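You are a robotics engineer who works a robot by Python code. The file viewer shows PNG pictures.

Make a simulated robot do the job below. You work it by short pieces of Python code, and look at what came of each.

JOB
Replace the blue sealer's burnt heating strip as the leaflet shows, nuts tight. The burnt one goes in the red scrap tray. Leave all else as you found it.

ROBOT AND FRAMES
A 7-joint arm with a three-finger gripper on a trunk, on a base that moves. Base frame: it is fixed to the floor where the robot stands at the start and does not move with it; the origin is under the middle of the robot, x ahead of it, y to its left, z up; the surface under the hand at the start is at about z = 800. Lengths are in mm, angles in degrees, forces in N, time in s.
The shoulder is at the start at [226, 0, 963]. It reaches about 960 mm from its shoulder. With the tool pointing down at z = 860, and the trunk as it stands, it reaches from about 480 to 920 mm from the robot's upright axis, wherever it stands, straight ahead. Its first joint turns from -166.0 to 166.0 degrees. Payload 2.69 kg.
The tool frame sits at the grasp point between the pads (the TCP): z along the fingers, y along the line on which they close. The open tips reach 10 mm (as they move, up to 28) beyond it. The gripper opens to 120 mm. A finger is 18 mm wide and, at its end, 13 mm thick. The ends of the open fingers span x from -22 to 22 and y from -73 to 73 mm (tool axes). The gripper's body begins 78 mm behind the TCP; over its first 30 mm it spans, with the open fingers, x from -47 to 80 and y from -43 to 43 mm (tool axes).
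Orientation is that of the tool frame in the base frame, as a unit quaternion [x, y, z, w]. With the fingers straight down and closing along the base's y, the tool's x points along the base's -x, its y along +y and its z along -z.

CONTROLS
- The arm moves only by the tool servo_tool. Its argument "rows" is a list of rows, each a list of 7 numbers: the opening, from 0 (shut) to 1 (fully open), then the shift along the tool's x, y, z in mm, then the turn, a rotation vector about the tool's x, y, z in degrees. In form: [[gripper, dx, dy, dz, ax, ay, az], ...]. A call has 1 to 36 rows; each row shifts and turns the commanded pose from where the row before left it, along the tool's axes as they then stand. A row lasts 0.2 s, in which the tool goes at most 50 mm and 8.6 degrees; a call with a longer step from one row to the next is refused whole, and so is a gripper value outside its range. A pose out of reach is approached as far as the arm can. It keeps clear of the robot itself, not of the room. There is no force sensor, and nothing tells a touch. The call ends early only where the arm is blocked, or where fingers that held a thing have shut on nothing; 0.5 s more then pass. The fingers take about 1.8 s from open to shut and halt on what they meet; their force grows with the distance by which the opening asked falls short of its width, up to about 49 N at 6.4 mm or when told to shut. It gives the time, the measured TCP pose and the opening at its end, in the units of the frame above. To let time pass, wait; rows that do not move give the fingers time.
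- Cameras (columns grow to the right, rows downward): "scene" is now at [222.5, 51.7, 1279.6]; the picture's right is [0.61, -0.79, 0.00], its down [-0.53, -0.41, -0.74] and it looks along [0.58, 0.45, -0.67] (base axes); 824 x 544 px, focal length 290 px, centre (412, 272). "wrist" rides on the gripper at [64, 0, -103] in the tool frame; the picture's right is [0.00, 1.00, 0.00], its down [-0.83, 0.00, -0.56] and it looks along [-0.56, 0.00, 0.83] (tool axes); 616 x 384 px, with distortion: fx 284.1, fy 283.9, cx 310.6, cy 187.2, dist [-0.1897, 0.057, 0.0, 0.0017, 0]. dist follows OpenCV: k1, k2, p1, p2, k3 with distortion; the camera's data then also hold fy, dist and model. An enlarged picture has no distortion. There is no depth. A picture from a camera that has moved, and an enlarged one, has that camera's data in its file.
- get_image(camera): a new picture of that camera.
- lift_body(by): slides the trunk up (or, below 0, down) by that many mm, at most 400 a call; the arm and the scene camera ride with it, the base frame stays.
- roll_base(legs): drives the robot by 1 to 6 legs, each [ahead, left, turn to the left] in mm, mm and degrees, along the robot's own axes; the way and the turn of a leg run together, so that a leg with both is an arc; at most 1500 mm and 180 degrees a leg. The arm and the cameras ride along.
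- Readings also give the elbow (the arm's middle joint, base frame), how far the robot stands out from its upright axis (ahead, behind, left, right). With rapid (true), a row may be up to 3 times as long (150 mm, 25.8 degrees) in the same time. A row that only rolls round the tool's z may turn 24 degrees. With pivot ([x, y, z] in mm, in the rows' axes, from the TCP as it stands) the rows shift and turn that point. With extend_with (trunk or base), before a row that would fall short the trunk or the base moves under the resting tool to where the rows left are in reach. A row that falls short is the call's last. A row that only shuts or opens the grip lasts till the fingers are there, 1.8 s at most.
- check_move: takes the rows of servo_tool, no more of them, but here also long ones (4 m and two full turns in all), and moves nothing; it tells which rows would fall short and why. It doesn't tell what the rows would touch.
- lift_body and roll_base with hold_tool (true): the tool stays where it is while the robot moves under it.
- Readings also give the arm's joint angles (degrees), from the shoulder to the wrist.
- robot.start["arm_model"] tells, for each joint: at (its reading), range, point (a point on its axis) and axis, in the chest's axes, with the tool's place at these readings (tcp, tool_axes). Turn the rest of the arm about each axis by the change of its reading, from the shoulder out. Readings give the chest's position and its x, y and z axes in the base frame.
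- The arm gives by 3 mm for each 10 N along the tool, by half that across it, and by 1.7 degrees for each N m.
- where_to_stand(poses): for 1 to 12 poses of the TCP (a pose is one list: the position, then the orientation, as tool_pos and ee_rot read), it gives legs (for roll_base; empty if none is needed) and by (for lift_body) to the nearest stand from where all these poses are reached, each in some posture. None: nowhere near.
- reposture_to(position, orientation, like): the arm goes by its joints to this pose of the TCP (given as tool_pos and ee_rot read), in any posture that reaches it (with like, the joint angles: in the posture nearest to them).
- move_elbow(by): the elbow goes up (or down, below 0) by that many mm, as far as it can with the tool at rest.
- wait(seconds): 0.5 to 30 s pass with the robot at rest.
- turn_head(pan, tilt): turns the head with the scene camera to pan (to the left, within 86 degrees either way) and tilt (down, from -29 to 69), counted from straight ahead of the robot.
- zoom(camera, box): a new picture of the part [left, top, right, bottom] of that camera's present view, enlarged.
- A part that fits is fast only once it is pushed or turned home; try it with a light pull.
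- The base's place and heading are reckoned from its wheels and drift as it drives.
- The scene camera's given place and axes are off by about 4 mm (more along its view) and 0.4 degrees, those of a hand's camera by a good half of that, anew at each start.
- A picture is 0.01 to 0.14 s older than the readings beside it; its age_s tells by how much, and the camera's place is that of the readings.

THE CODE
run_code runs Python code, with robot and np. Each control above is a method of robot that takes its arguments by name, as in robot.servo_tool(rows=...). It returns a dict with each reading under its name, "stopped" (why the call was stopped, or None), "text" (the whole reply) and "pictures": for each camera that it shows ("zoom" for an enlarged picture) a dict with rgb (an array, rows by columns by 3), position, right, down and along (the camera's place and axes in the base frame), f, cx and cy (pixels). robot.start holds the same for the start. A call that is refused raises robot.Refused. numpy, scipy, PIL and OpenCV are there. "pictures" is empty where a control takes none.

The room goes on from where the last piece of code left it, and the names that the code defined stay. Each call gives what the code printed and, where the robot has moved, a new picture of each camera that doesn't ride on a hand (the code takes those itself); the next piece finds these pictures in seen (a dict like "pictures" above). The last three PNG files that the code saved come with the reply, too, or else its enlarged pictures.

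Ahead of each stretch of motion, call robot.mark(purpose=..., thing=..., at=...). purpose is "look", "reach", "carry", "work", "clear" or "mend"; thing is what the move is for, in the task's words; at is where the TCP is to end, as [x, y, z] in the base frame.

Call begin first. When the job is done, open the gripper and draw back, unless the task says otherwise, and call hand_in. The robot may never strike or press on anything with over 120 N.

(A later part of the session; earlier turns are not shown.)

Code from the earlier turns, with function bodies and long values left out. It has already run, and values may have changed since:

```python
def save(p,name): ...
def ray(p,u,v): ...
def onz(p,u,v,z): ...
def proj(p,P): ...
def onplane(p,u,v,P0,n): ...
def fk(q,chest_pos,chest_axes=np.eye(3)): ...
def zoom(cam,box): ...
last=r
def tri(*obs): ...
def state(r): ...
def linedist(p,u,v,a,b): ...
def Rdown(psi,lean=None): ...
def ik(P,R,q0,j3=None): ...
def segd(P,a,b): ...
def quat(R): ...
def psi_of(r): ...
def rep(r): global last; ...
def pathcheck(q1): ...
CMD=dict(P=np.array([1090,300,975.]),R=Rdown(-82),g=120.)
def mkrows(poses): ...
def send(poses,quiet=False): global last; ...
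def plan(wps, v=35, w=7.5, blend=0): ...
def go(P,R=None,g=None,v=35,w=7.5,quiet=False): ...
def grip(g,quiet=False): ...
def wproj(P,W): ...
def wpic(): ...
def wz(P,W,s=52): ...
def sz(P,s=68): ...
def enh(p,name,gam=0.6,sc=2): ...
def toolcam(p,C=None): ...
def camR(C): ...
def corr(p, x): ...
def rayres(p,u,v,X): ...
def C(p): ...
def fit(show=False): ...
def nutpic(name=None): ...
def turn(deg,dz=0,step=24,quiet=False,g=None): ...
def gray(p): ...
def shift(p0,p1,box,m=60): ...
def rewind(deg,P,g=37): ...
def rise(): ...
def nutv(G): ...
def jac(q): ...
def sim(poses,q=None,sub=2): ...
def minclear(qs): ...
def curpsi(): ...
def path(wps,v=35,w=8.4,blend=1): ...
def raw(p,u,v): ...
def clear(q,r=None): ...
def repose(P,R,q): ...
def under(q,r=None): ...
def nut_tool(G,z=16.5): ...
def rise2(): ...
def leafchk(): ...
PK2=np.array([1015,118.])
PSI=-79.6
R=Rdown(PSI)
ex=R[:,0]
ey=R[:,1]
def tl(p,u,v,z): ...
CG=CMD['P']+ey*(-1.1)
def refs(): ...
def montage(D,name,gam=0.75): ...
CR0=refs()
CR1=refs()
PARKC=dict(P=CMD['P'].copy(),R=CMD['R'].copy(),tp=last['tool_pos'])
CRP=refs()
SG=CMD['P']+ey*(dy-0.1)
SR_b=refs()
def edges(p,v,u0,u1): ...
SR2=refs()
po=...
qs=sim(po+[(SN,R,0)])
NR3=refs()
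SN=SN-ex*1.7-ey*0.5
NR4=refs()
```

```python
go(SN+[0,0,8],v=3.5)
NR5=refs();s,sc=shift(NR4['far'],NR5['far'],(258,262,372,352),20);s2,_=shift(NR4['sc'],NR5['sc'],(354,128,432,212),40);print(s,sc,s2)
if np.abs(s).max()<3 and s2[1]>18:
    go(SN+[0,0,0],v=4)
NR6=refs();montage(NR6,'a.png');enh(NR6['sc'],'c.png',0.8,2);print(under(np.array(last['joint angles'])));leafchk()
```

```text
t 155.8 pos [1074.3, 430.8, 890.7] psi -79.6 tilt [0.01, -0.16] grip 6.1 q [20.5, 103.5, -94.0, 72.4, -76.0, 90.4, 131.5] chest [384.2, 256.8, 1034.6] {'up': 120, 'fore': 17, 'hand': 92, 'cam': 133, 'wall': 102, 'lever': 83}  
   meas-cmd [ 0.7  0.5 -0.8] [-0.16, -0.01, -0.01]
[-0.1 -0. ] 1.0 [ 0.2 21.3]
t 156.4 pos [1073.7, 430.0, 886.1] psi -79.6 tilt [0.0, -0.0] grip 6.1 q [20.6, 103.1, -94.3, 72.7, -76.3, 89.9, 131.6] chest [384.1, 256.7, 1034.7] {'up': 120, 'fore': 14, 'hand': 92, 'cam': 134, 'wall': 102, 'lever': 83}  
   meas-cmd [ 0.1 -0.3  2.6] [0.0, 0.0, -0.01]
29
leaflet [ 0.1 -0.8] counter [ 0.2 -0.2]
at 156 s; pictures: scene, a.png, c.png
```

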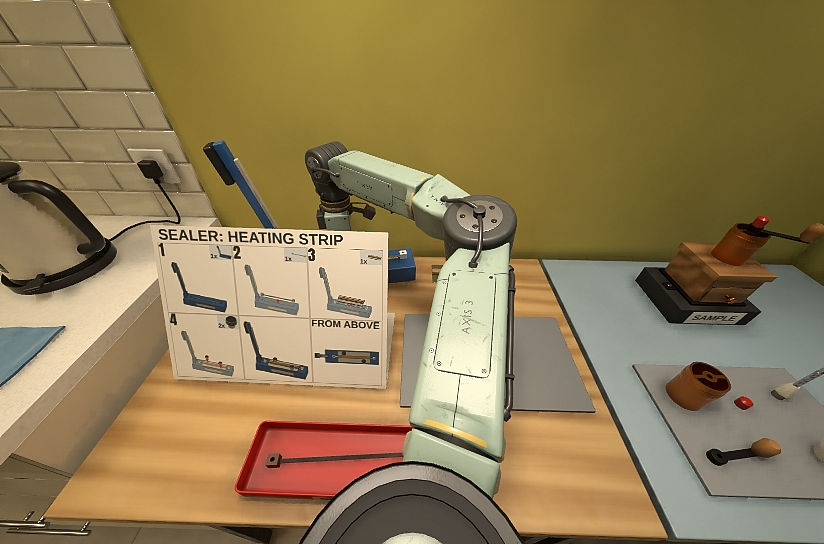

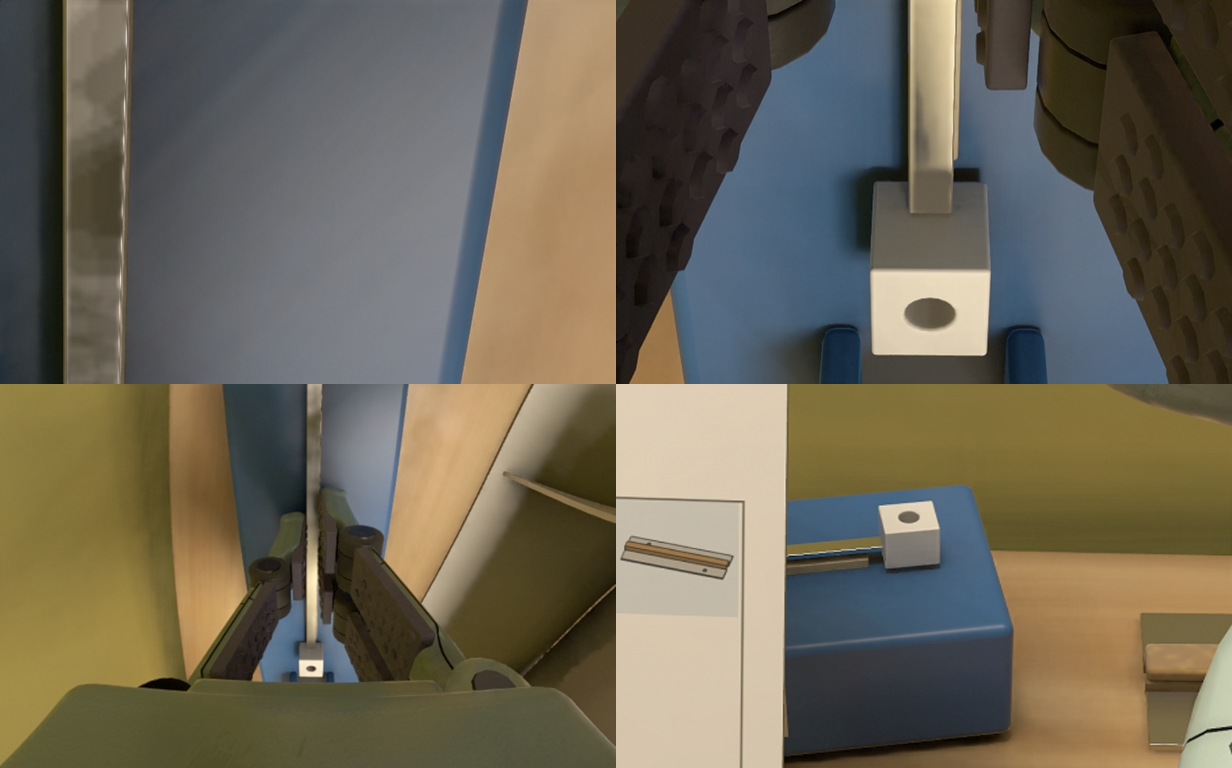

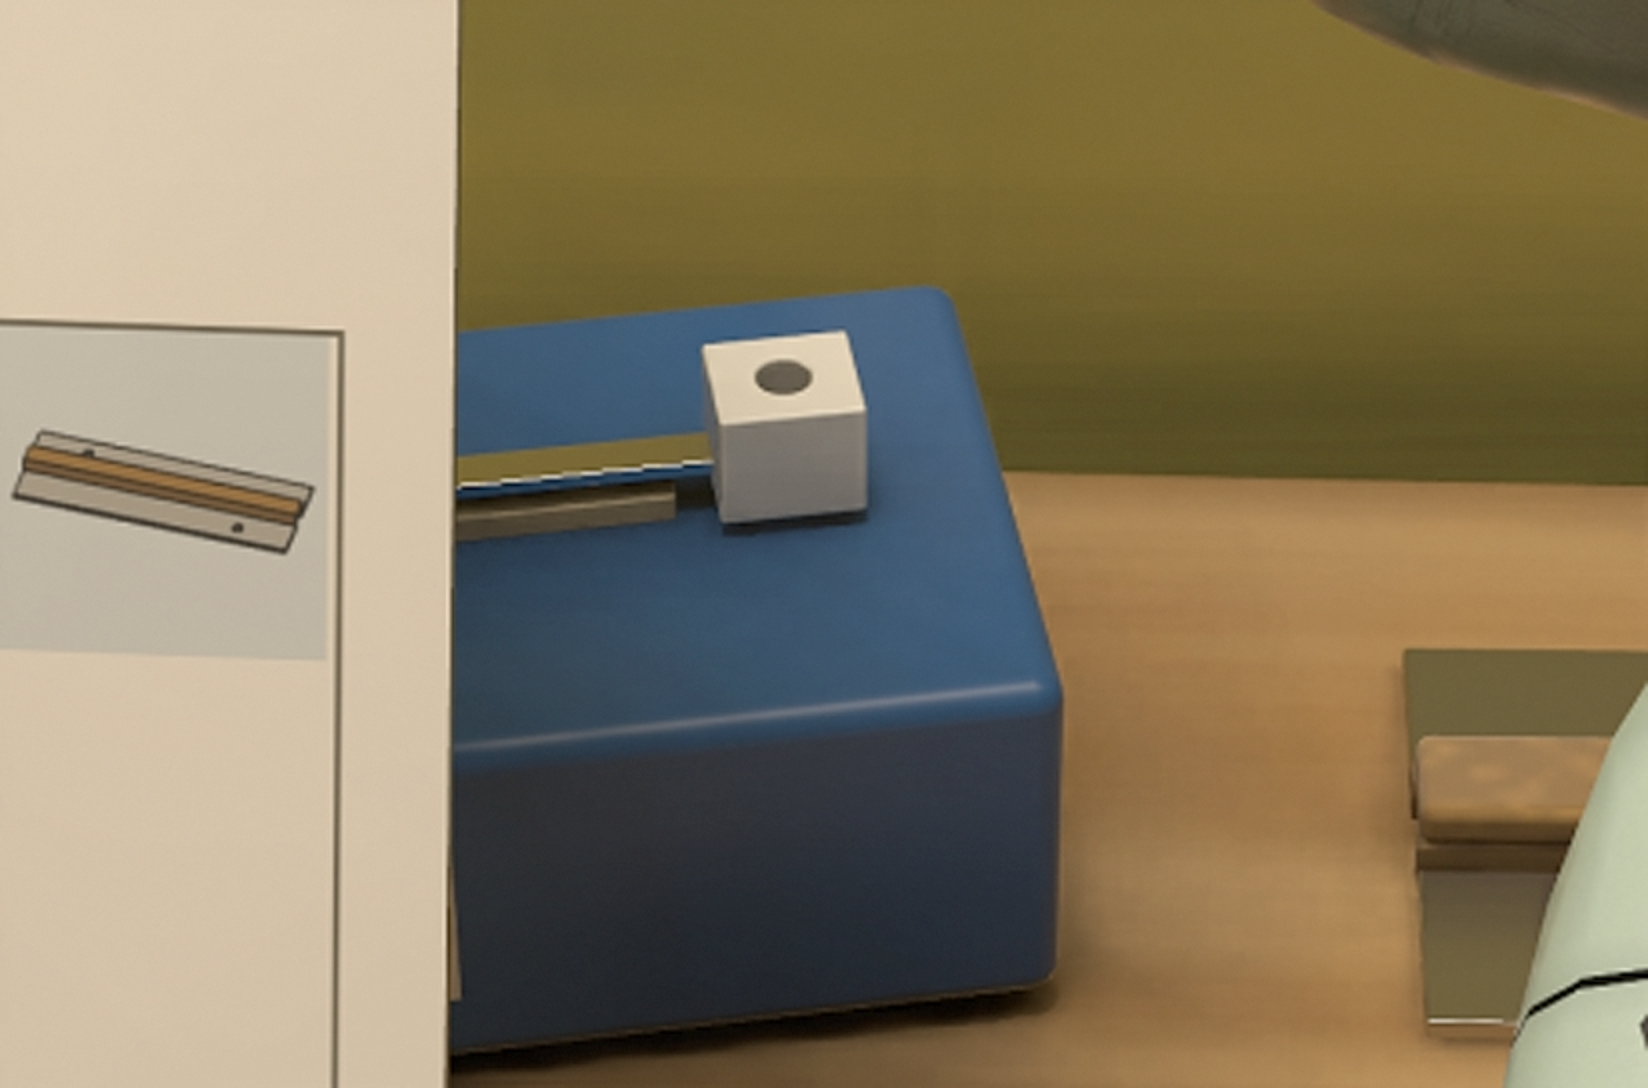

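```python
Pn=SN+ey*0.5+[0,0,2]
send([(Pn,R,1.5),(Pn,R,16)])
NR7=refs();montage(NR7,'a.png');montage(SR_b,'b.png');enh(NR7['sc'],'c.png',0.8,2)
```

```text
t 157.4 pos [1073.1, 431.5, 886.4] psi -79.6 tilt [0.0, -0.0] grip 15.9 q [20.7, 103.2, -94.2, 72.8, -76.2, 90.0, 131.7] chest [384.1, 256.8, 1034.6] {'up': 120, 'fore': 15, 'hand': 91, 'cam': 133, 'wall': 102, 'lever': 83}  
   meas-cmd [-0.   1.2  0.9] [0.0, 0.0, -0.01]
at 157 s; pictures: scene, a.png, b.png, c.png
```

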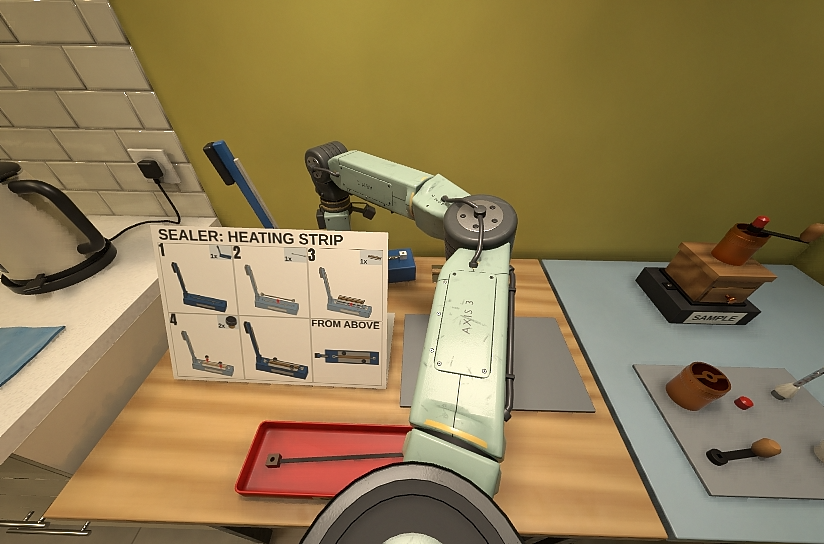

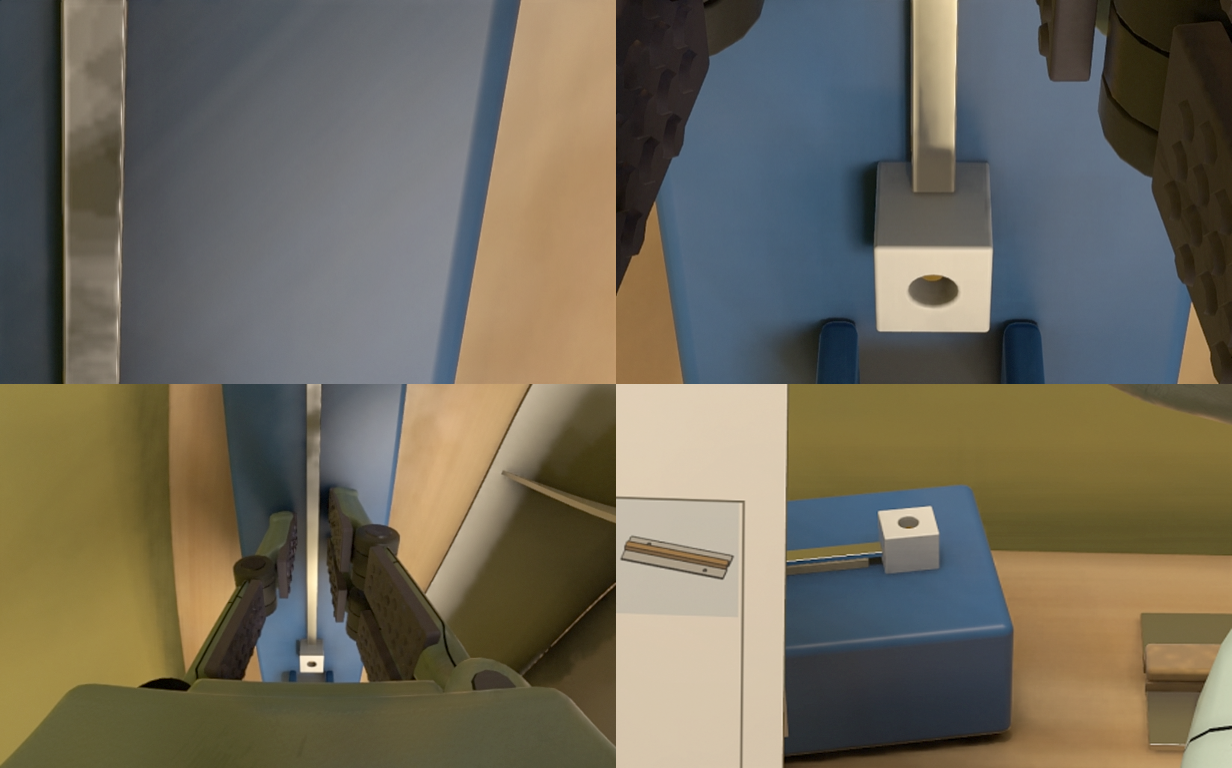

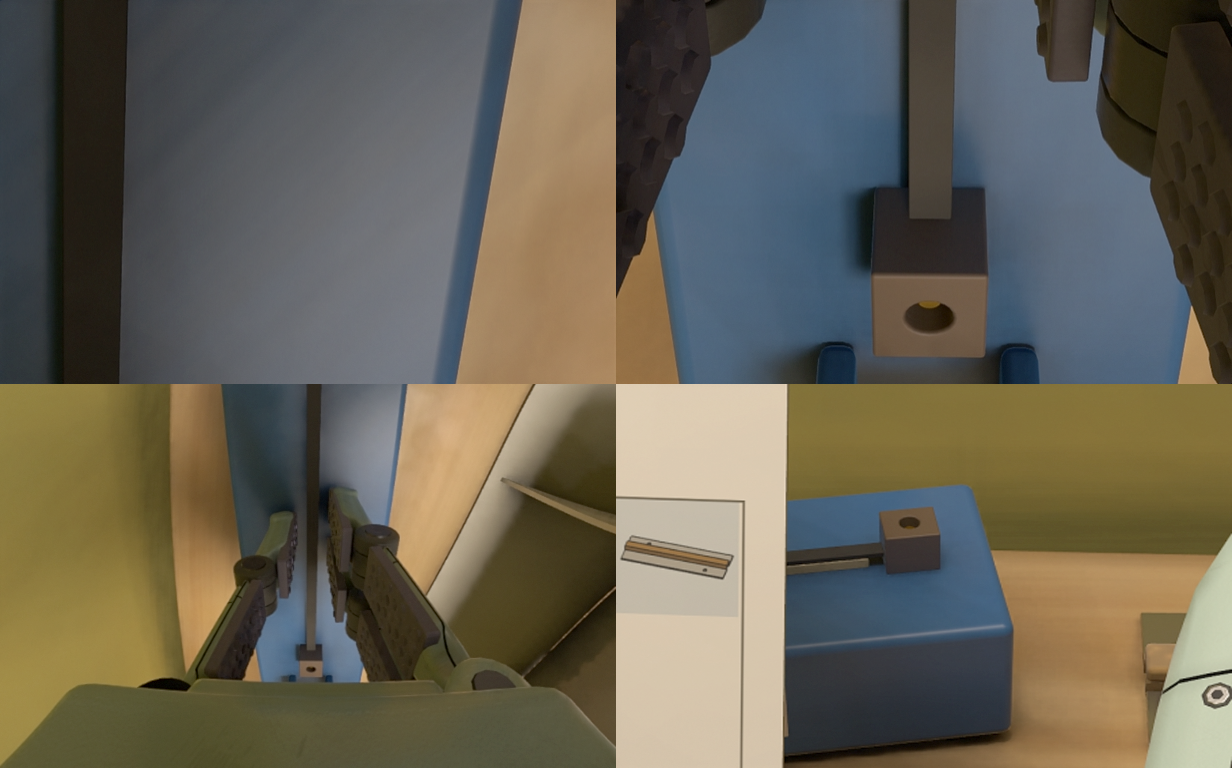

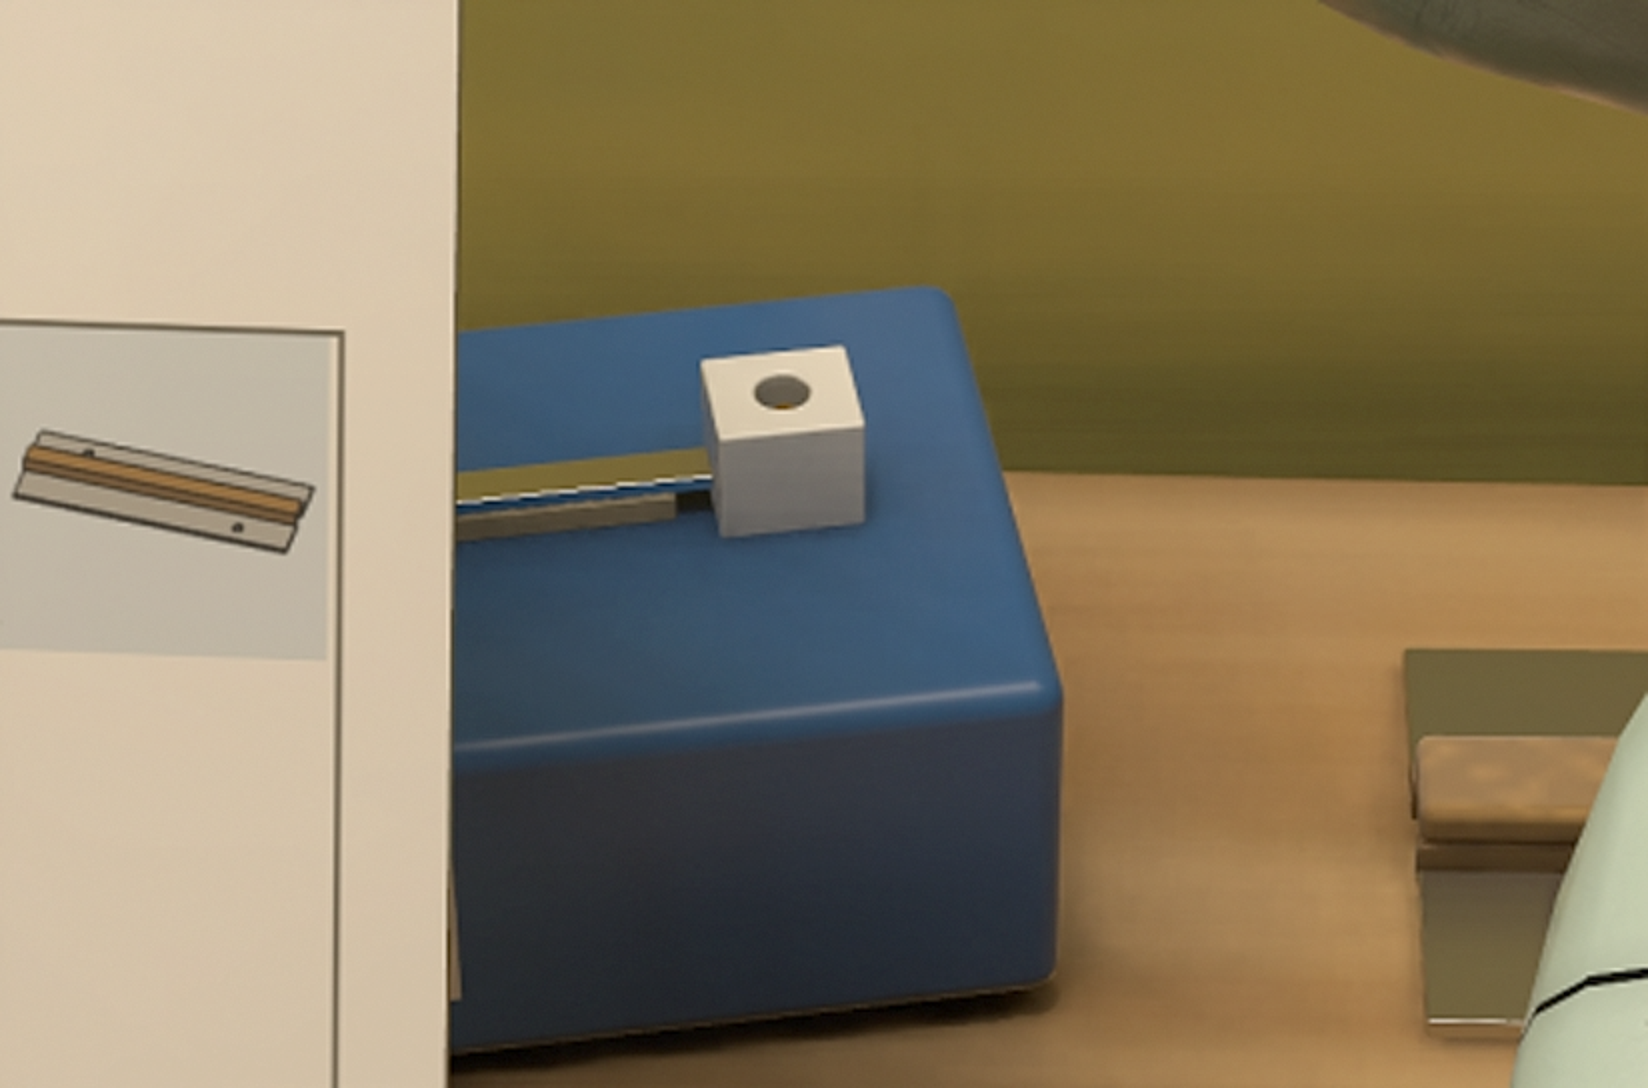

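```python
robot.mark(purpose='reach',thing='cover',at=PARKC['P'].tolist())
PC=PARKC['P']
po=path([(CMD['P']+[0,0,35],None,18,20),(CMD['P']+[0,0,50]+ex*40,None,22,40),([1098,125,925],-89,27,45),(PC+[0,0,50],-90,27,30),(PC+[0,0,12],None,None,20),(PC+[0,0,0.3],None,None,8)])
qs=sim(po);print(len(po),qs[-1],minclear(qs))
send(po);CR2=refs();montage(CR2,'a.png');montage(CRP,'b.png')
print(shift(CR1['near'],CR2['near'],(260,160,370,280),40),shift(CRP['near'],CR2['near'],(260,160,370,280),40),shift(CRP['far'],CR2['far'],(240,230,400,340),40))
```

```text
16 [ 49.1  97.9 -96.3  68.2 -80.4  87.2 108.8] {'up': 124, 'fore': 25, 'hand': 90, 'cam': 129, 'wall': 79, 'lever': 85}
t 161.0 pos [1098.9, 95.8, 830.4] psi -89.8 tilt [0.0, -0.16] grip 26.0 q [48.8, 97.8, -96.1, 67.9, -80.5, 87.4, 108.6] chest [384.2, 256.8, 1034.6] {'up': 256, 'fore': 194, 'hand': 215, 'cam': 304, 'wall': 78, 'lever': 415}  
   meas-cmd [ 0.9  0.8 -2.4] [-0.16, -0.0, 0.16]
(array([ 4.6, -5.8], dtype=float32), 0.82) (array([ 5.1, -6.7], dtype=float32), 1.0) (array([-0.2,  0.1], dtype=float32), 0.99)
at 161 s; pictures: scene, a.png, b.png
```

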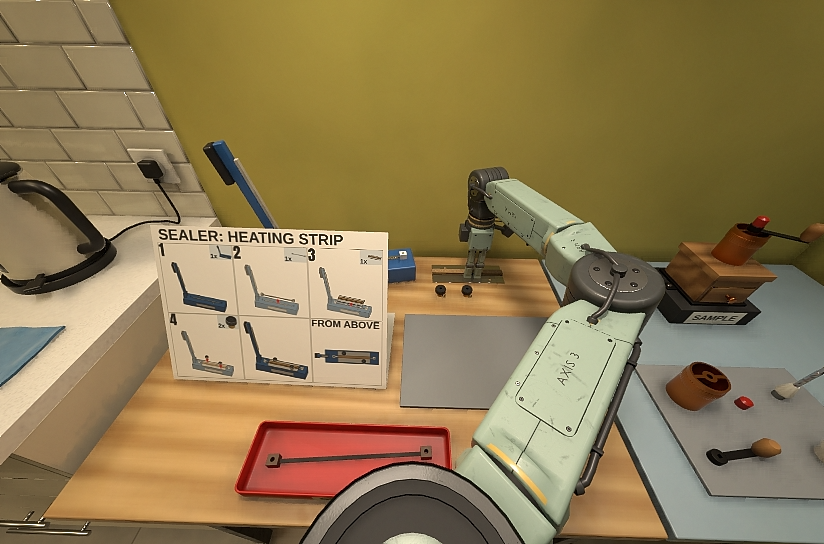

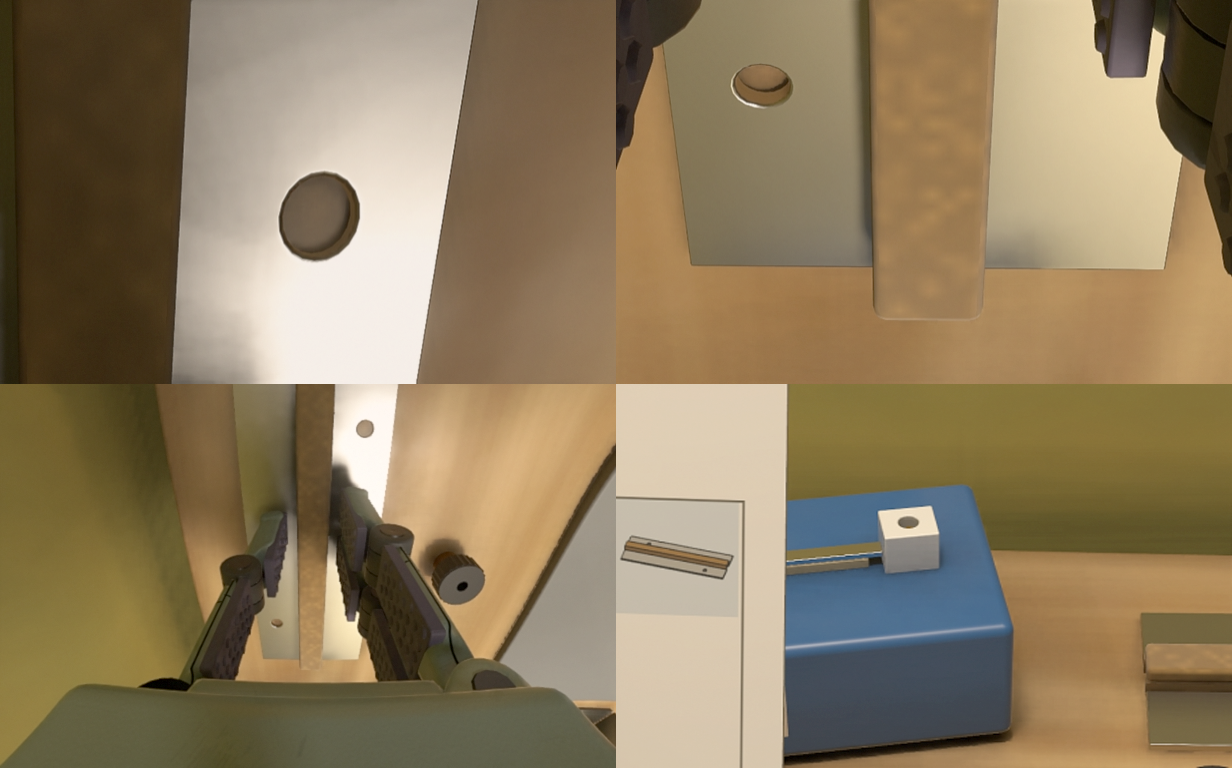

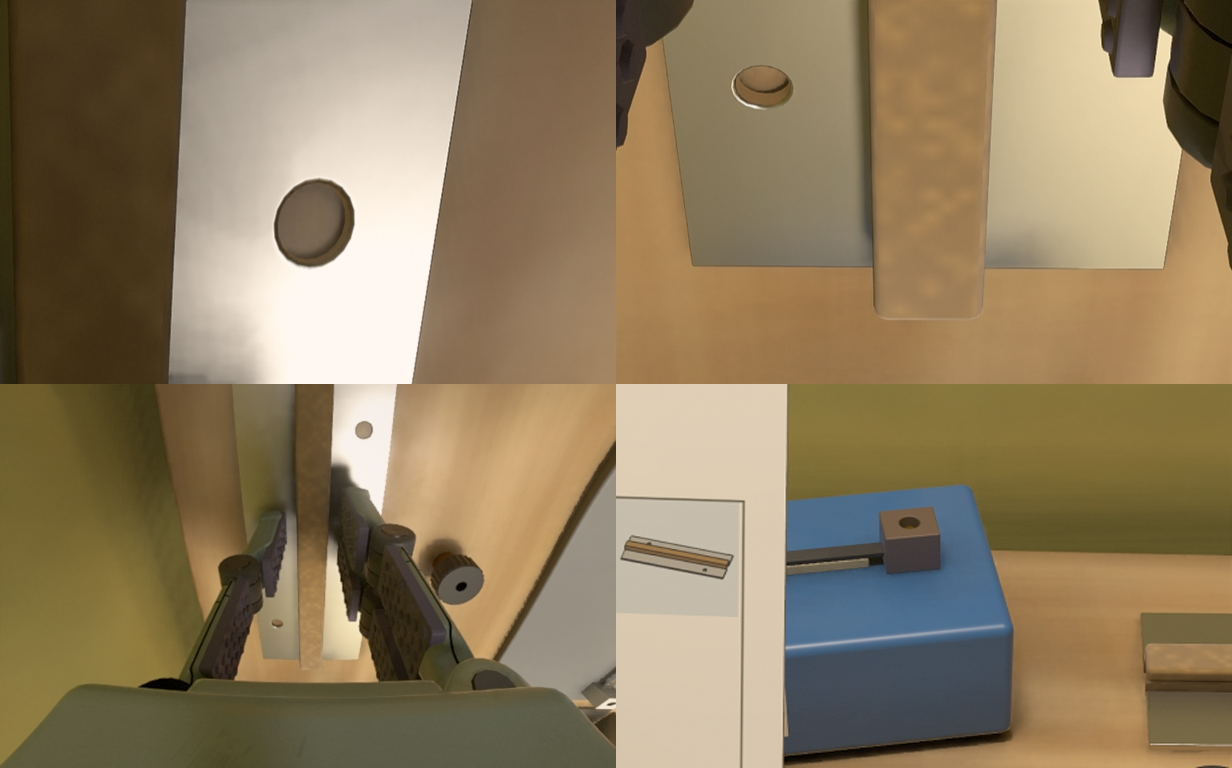

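```python
grip(0,True)
robot.mark(purpose='carry',thing='cover',at=CG.tolist())
CN=CG-ex*0.8
po=path([(CMD['P']+[0,0,45],None,None,22),([1098,115,925],-89,None,30),(CG+[0,0,45]+ex*15,PSI,None,42),(CN+[0,0,32],PSI,None,18),(CN+[0,0,21],PSI,None,8)])
qs=sim(po+[(CN,R,0)]);print(len(po),qs[-1],minclear(qs[:-1]),clear(qs[-1]),under(qs[-1]))
if min(minclear(qs[:-1]).values())>22:
    send(po);CR3=refs();montage(CR3,'a.png');montage(CR1,'b.png')
```

```text
16 [ 24.8 103.1 -93.7  74.2 -76.4  90.1 129. ] {'up': 145, 'fore': 36, 'hand': 97, 'cam': 135, 'wall': 79, 'lever': 121} {'up': 143, 'fore': 23, 'hand': 97, 'cam': 139, 'wall': 98, 'lever': 119} 40
t 165.6 pos [1079.1, 395.7, 908.7] psi -79.8 tilt [0.13, 0.34] grip 16.3 q [24.3, 105.1, -93.4, 72.7, -74.4, 91.1, 128.3] chest [384.2, 256.8, 1034.6] {'up': 144, 'fore': 38, 'hand': 98, 'cam': 137, 'wall': 96, 'lever': 121}  
   meas-cmd [0.1 0.7 0.7] [0.34, -0.13, -0.17]
at 166 s; pictures: scene, a.png, b.png
```

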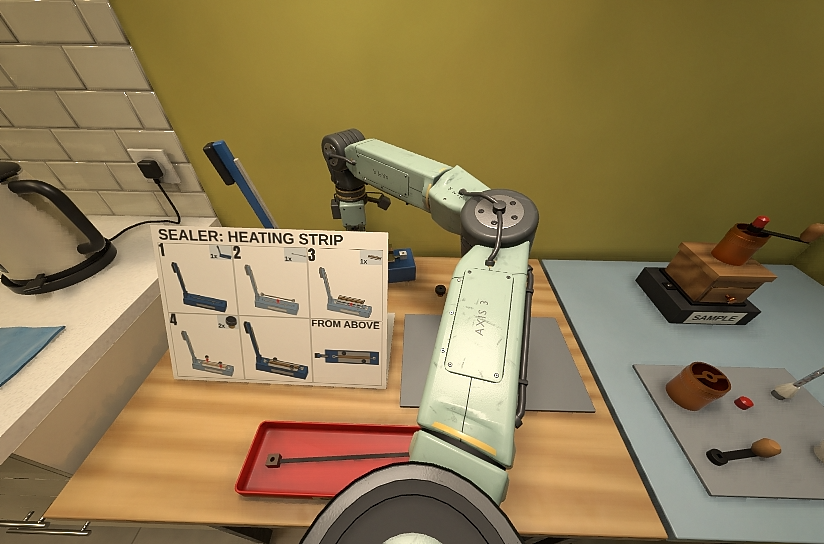

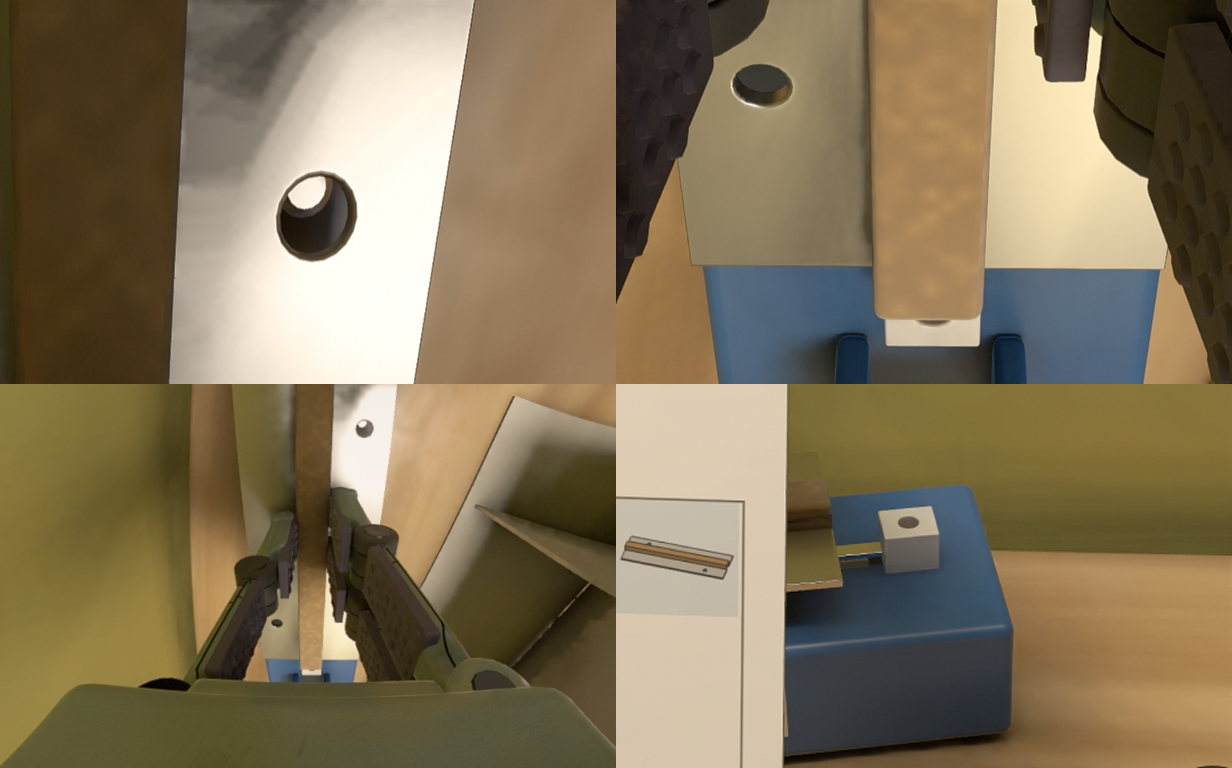

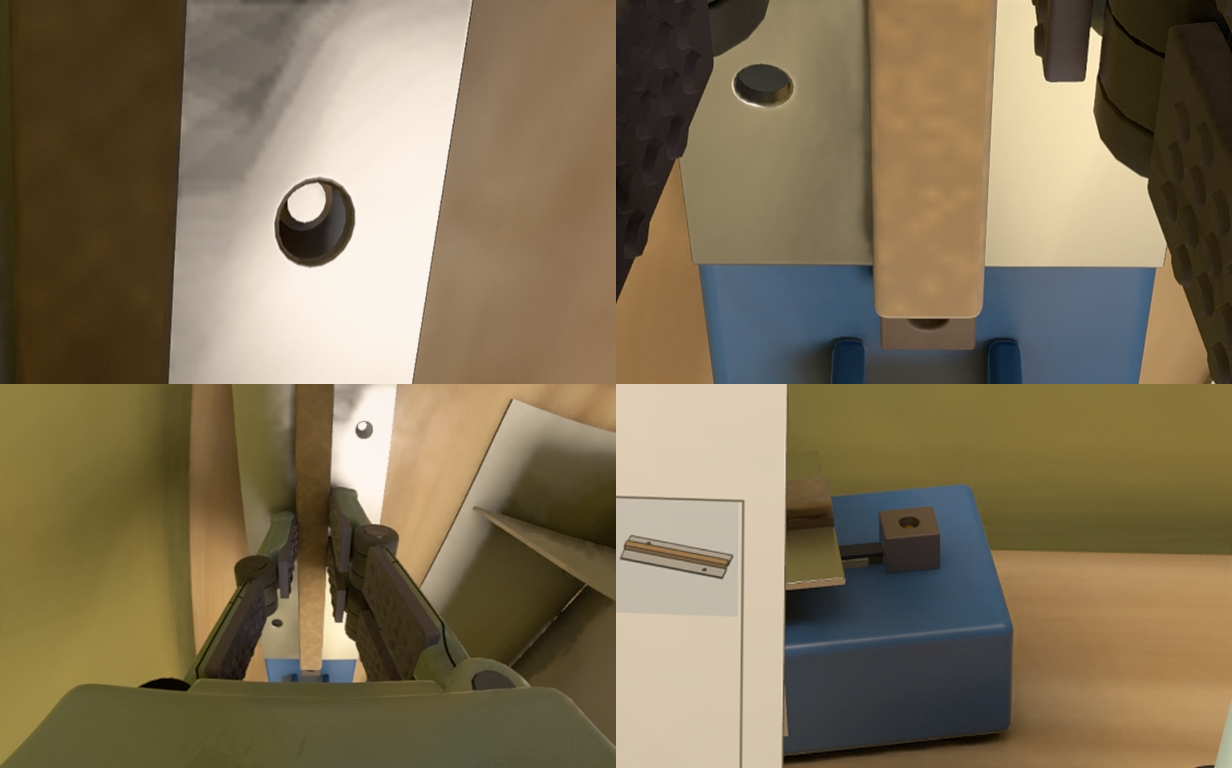

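```python
with np.printoptions(precision=2): print(tl(CR3['near'],316.5,215.5,30),tl(CR3['near'],307,189,36))
CN=CN+ex*1.6+ey*0.15;R2=Rdown(PSI+0.2)
go(CN+[0,0,19.5],R2)
CR4=refs();montage(CR4,'a.png')
```

```text
[50.31 23.48 30.  ] [52.18 23.22 36.  ]
t 166.1 pos [1080.8, 394.3, 905.7] psi -79.3 tilt [0.02, -0.16] grip 16.3 q [24.1, 105.1, -93.7, 72.5, -74.6, 91.2, 127.7] chest [384.2, 256.8, 1034.6] {'up': 143, 'fore': 37, 'hand': 99, 'cam': 138, 'wall': 96, 'lever': 121}  
   meas-cmd [ 1.6  0.9 -0.8] [-0.16, -0.01, 0.11]
at 166 s; pictures: scene, a.png
```

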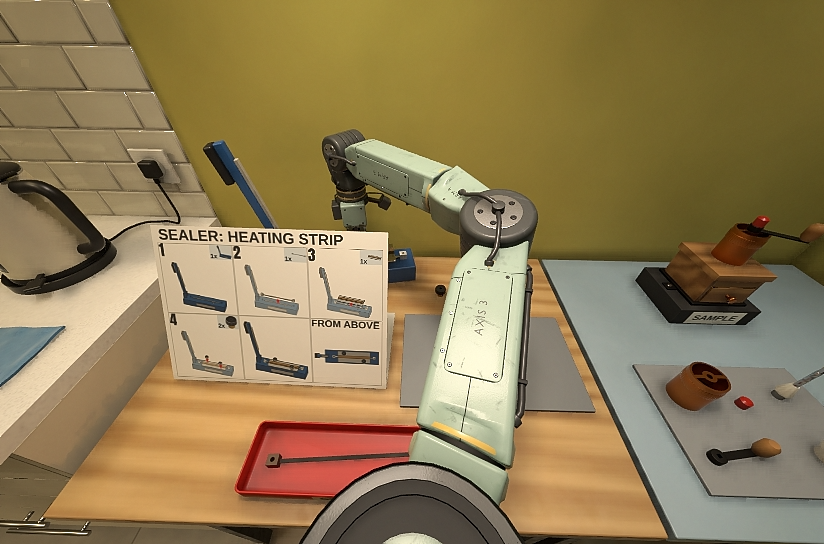

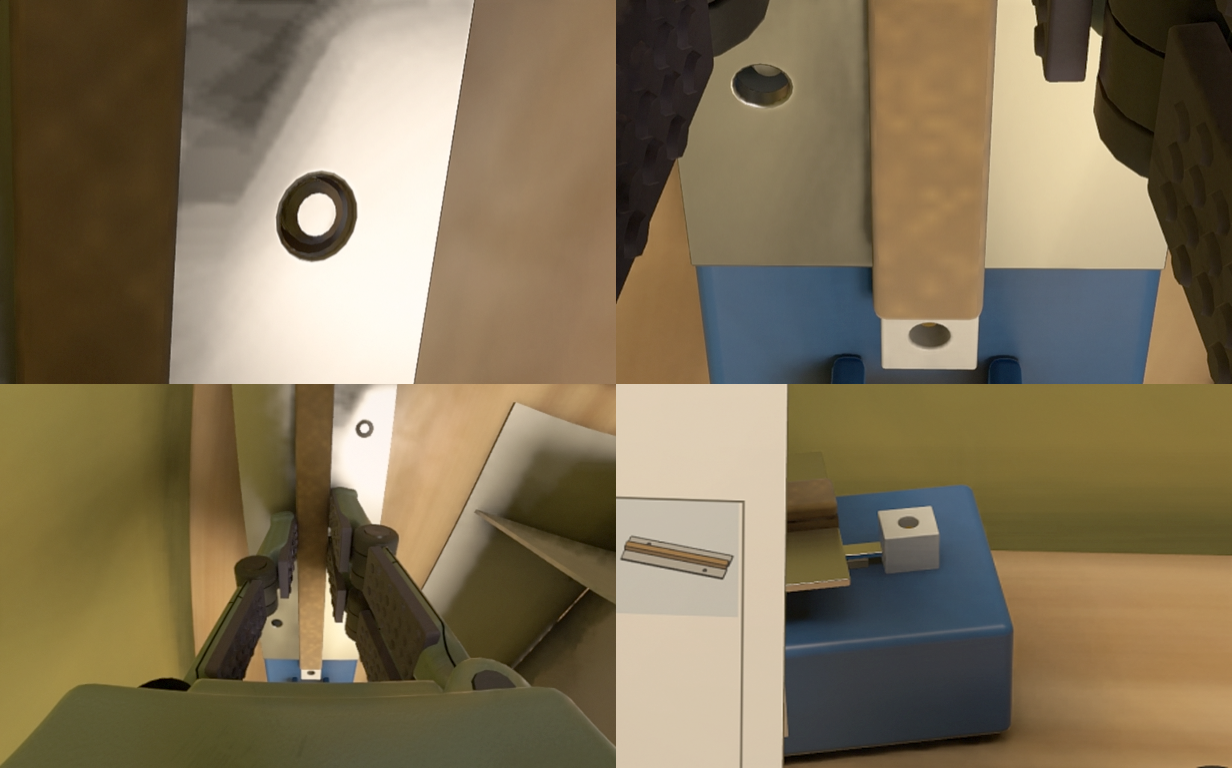

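```python
CN=CN+ey*0.55-ex*0.2
send([(CN+[0,0,z],R2,0) for z in (18,15,11)])
CR5=refs();s,sc=shift(CR4['far'],CR5['far'],(262,20,372,250),20);print(s,sc);montage(CR5,'a.png')
if last['tool_pos'][2]<CMD['P'][2]+2.5:
    go(CN+[0,0,-1.0],v=4)
    CR6=refs();montage(CR6,'b.png');montage(CR0,'c.png')
```

```text
t 167.1 pos [1078.6, 393.5, 897.0] psi -79.3 tilt [-0.06, -0.25] grip 16.3 q [24.4, 104.6, -94.1, 73.3, -75.1, 90.5, 128.2] chest [384.3, 256.8, 1034.6] {'up': 144, 'fore': 32, 'hand': 98, 'cam': 138, 'wall': 96, 'lever': 121}  
   meas-cmd [-0. -0. -1.] [-0.25, 0.06, 0.11]
[0.  0.3] 0.97
t 168.0 pos [1078.7, 394.8, 886.3] psi -79.4 tilt [-0.16, -0.01] grip 16.3 q [24.5, 103.7, -94.6, 73.8, -75.5, 89.6, 128.3] chest [384.0, 256.8, 1034.7] {'up': 142, 'fore': 25, 'hand': 98, 'cam': 140, 'wall': 97, 'lever': 119}  
   meas-cmd [0.1 1.3 0.3] [-0.01, 0.16, -0.05]
at 168 s; pictures: scene, a.png, b.png, c.png
```

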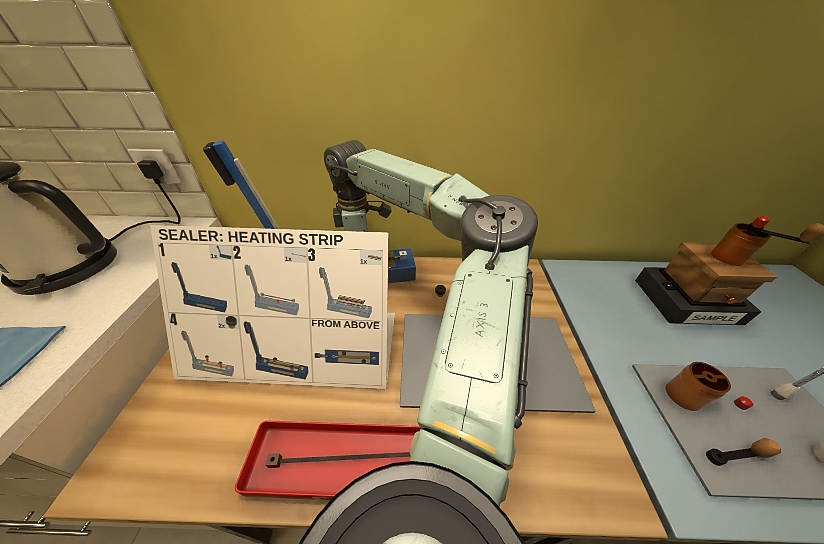

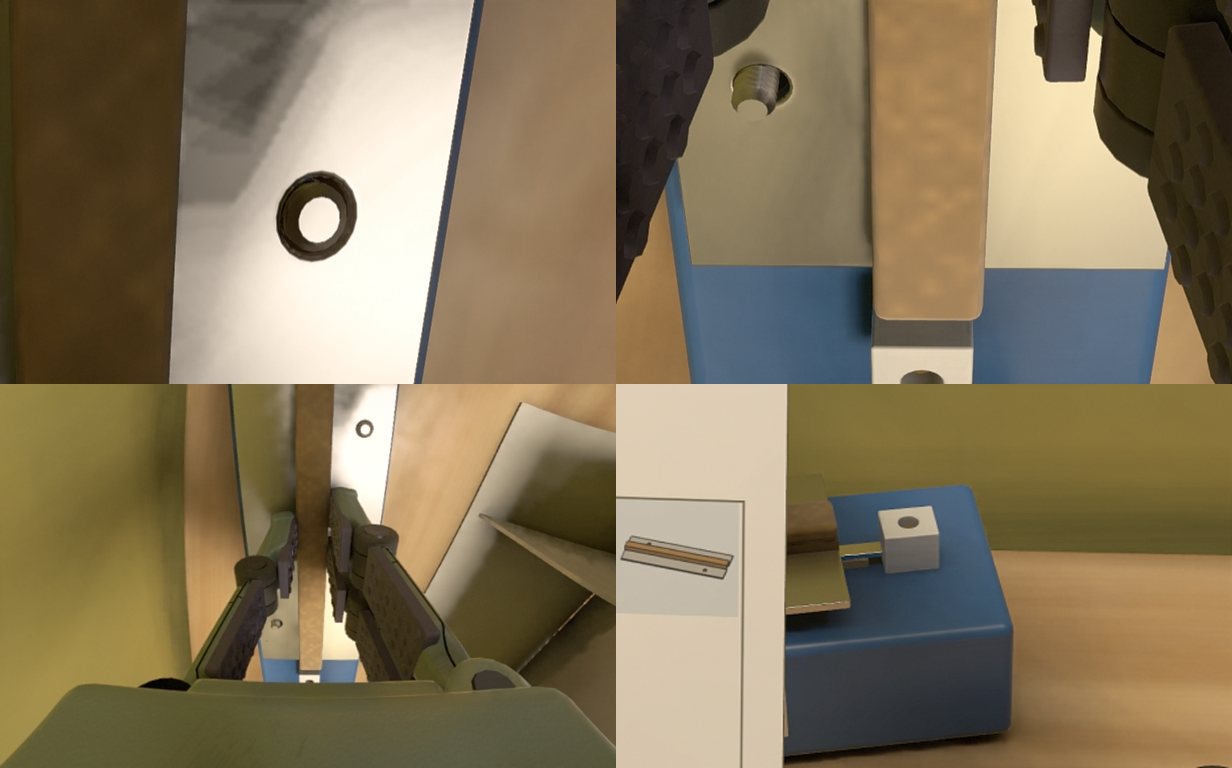

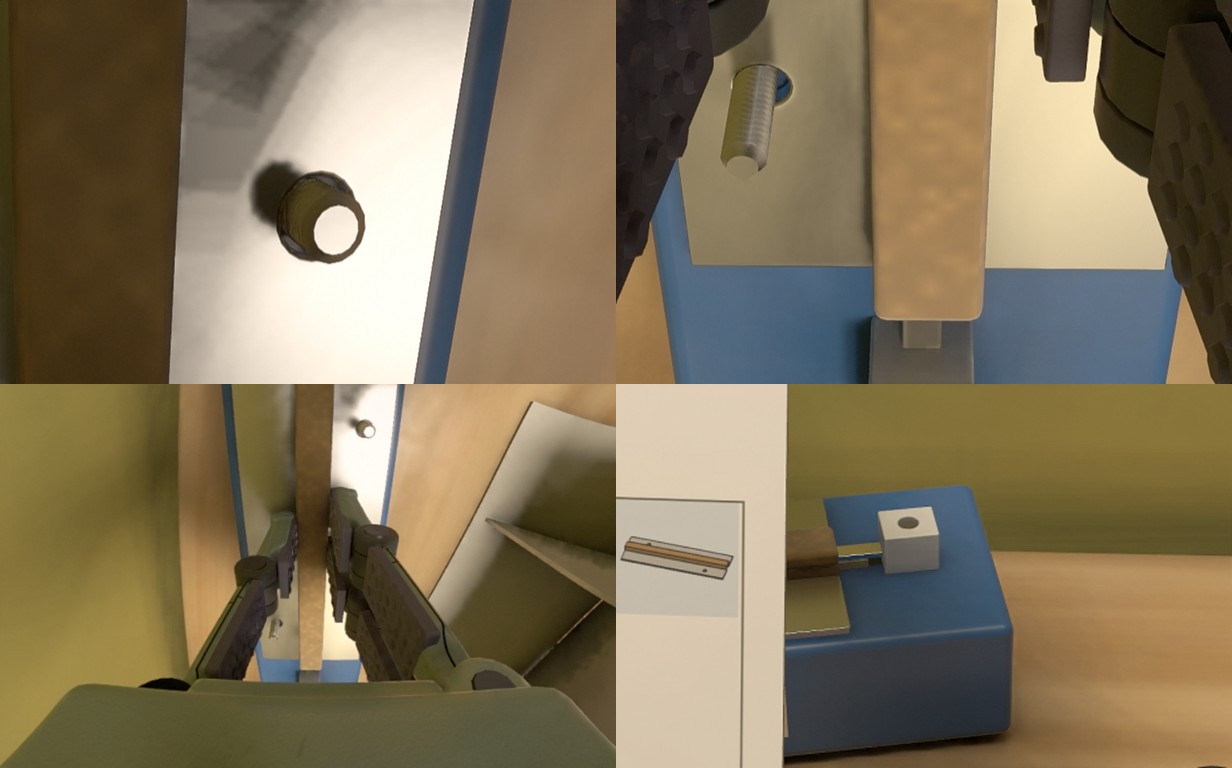

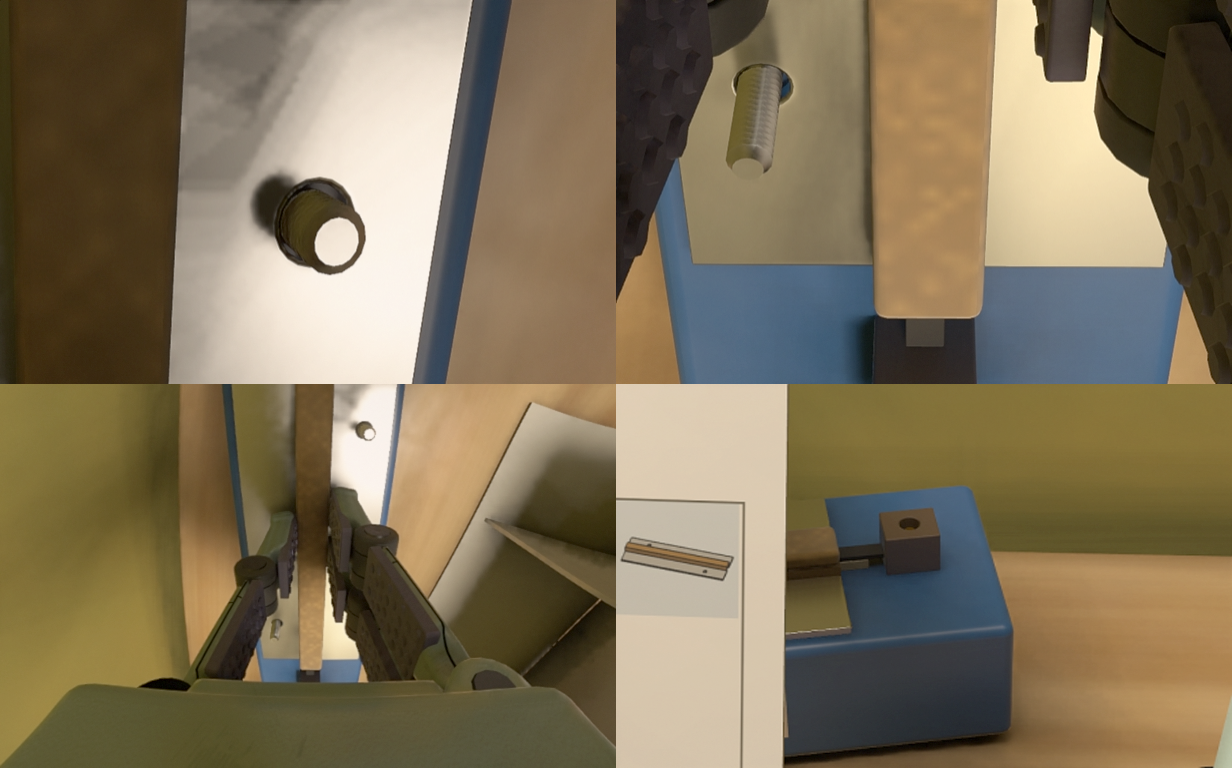

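```python
robot.mark(purpose='clear',thing='cover',at=[1082,370,950])
send([(CN+[0,0,0.3],R2,0),(CN+[0,0,0.3],R2,27)],True)
CR7=refs();montage(CR7,'a.png')
send(path([(CN+[0,0,30],None,30,20),(CN+[0,0,65]+ex*25,None,40,30)]))
P=np.array([PK2[0],PK2[1],900.]);Rp=Rdown(195)
qv,e=ik(P,Rp,np.array([60,110,-100,90,-70,80,-163.]),-100);print(qv,e,pathcheck(qv))
q0=np.array(last['joint angles'])
for s in np.linspace(0,1,6):print(fk(q0+(qv-q0)*s,np.array(last['chest position']),last['chest axes'])[1])
```

```text
t 170.2 pos [1081.9, 370.2, 952.3] psi -79.4 tilt [0.15, 0.18] grip 39.7 q [26.1, 107.7, -90.4, 70.4, -73.2, 95.3, 124.8] chest [384.1, 256.8, 1034.4] {'up': 161, 'fore': 71, 'hand': 102, 'cam': 140, 'wall': 93, 'lever': 150}  
   meas-cmd [-1.2  1.2  0.3] [0.18, -0.15, -0.05]
[  60.3  114.5 -100.    90.2  -65.2   80.8 -168.9] 1.024618922907841e-05 ({'up': 161, 'fore': 71, 'hand': 98, 'cam': 80, 'wall': 61, 'lever': 150}, 1084, 900)
[1084.2  371.2  952.8]
[1083.   318.1  945.1]
[1075.3  265.4  935.8]
[1061.4  213.9  925. ]
[1041.2  164.4  913. ]
[1015.  118.  900.]
at 170 s; pictures: scene, a.png
```

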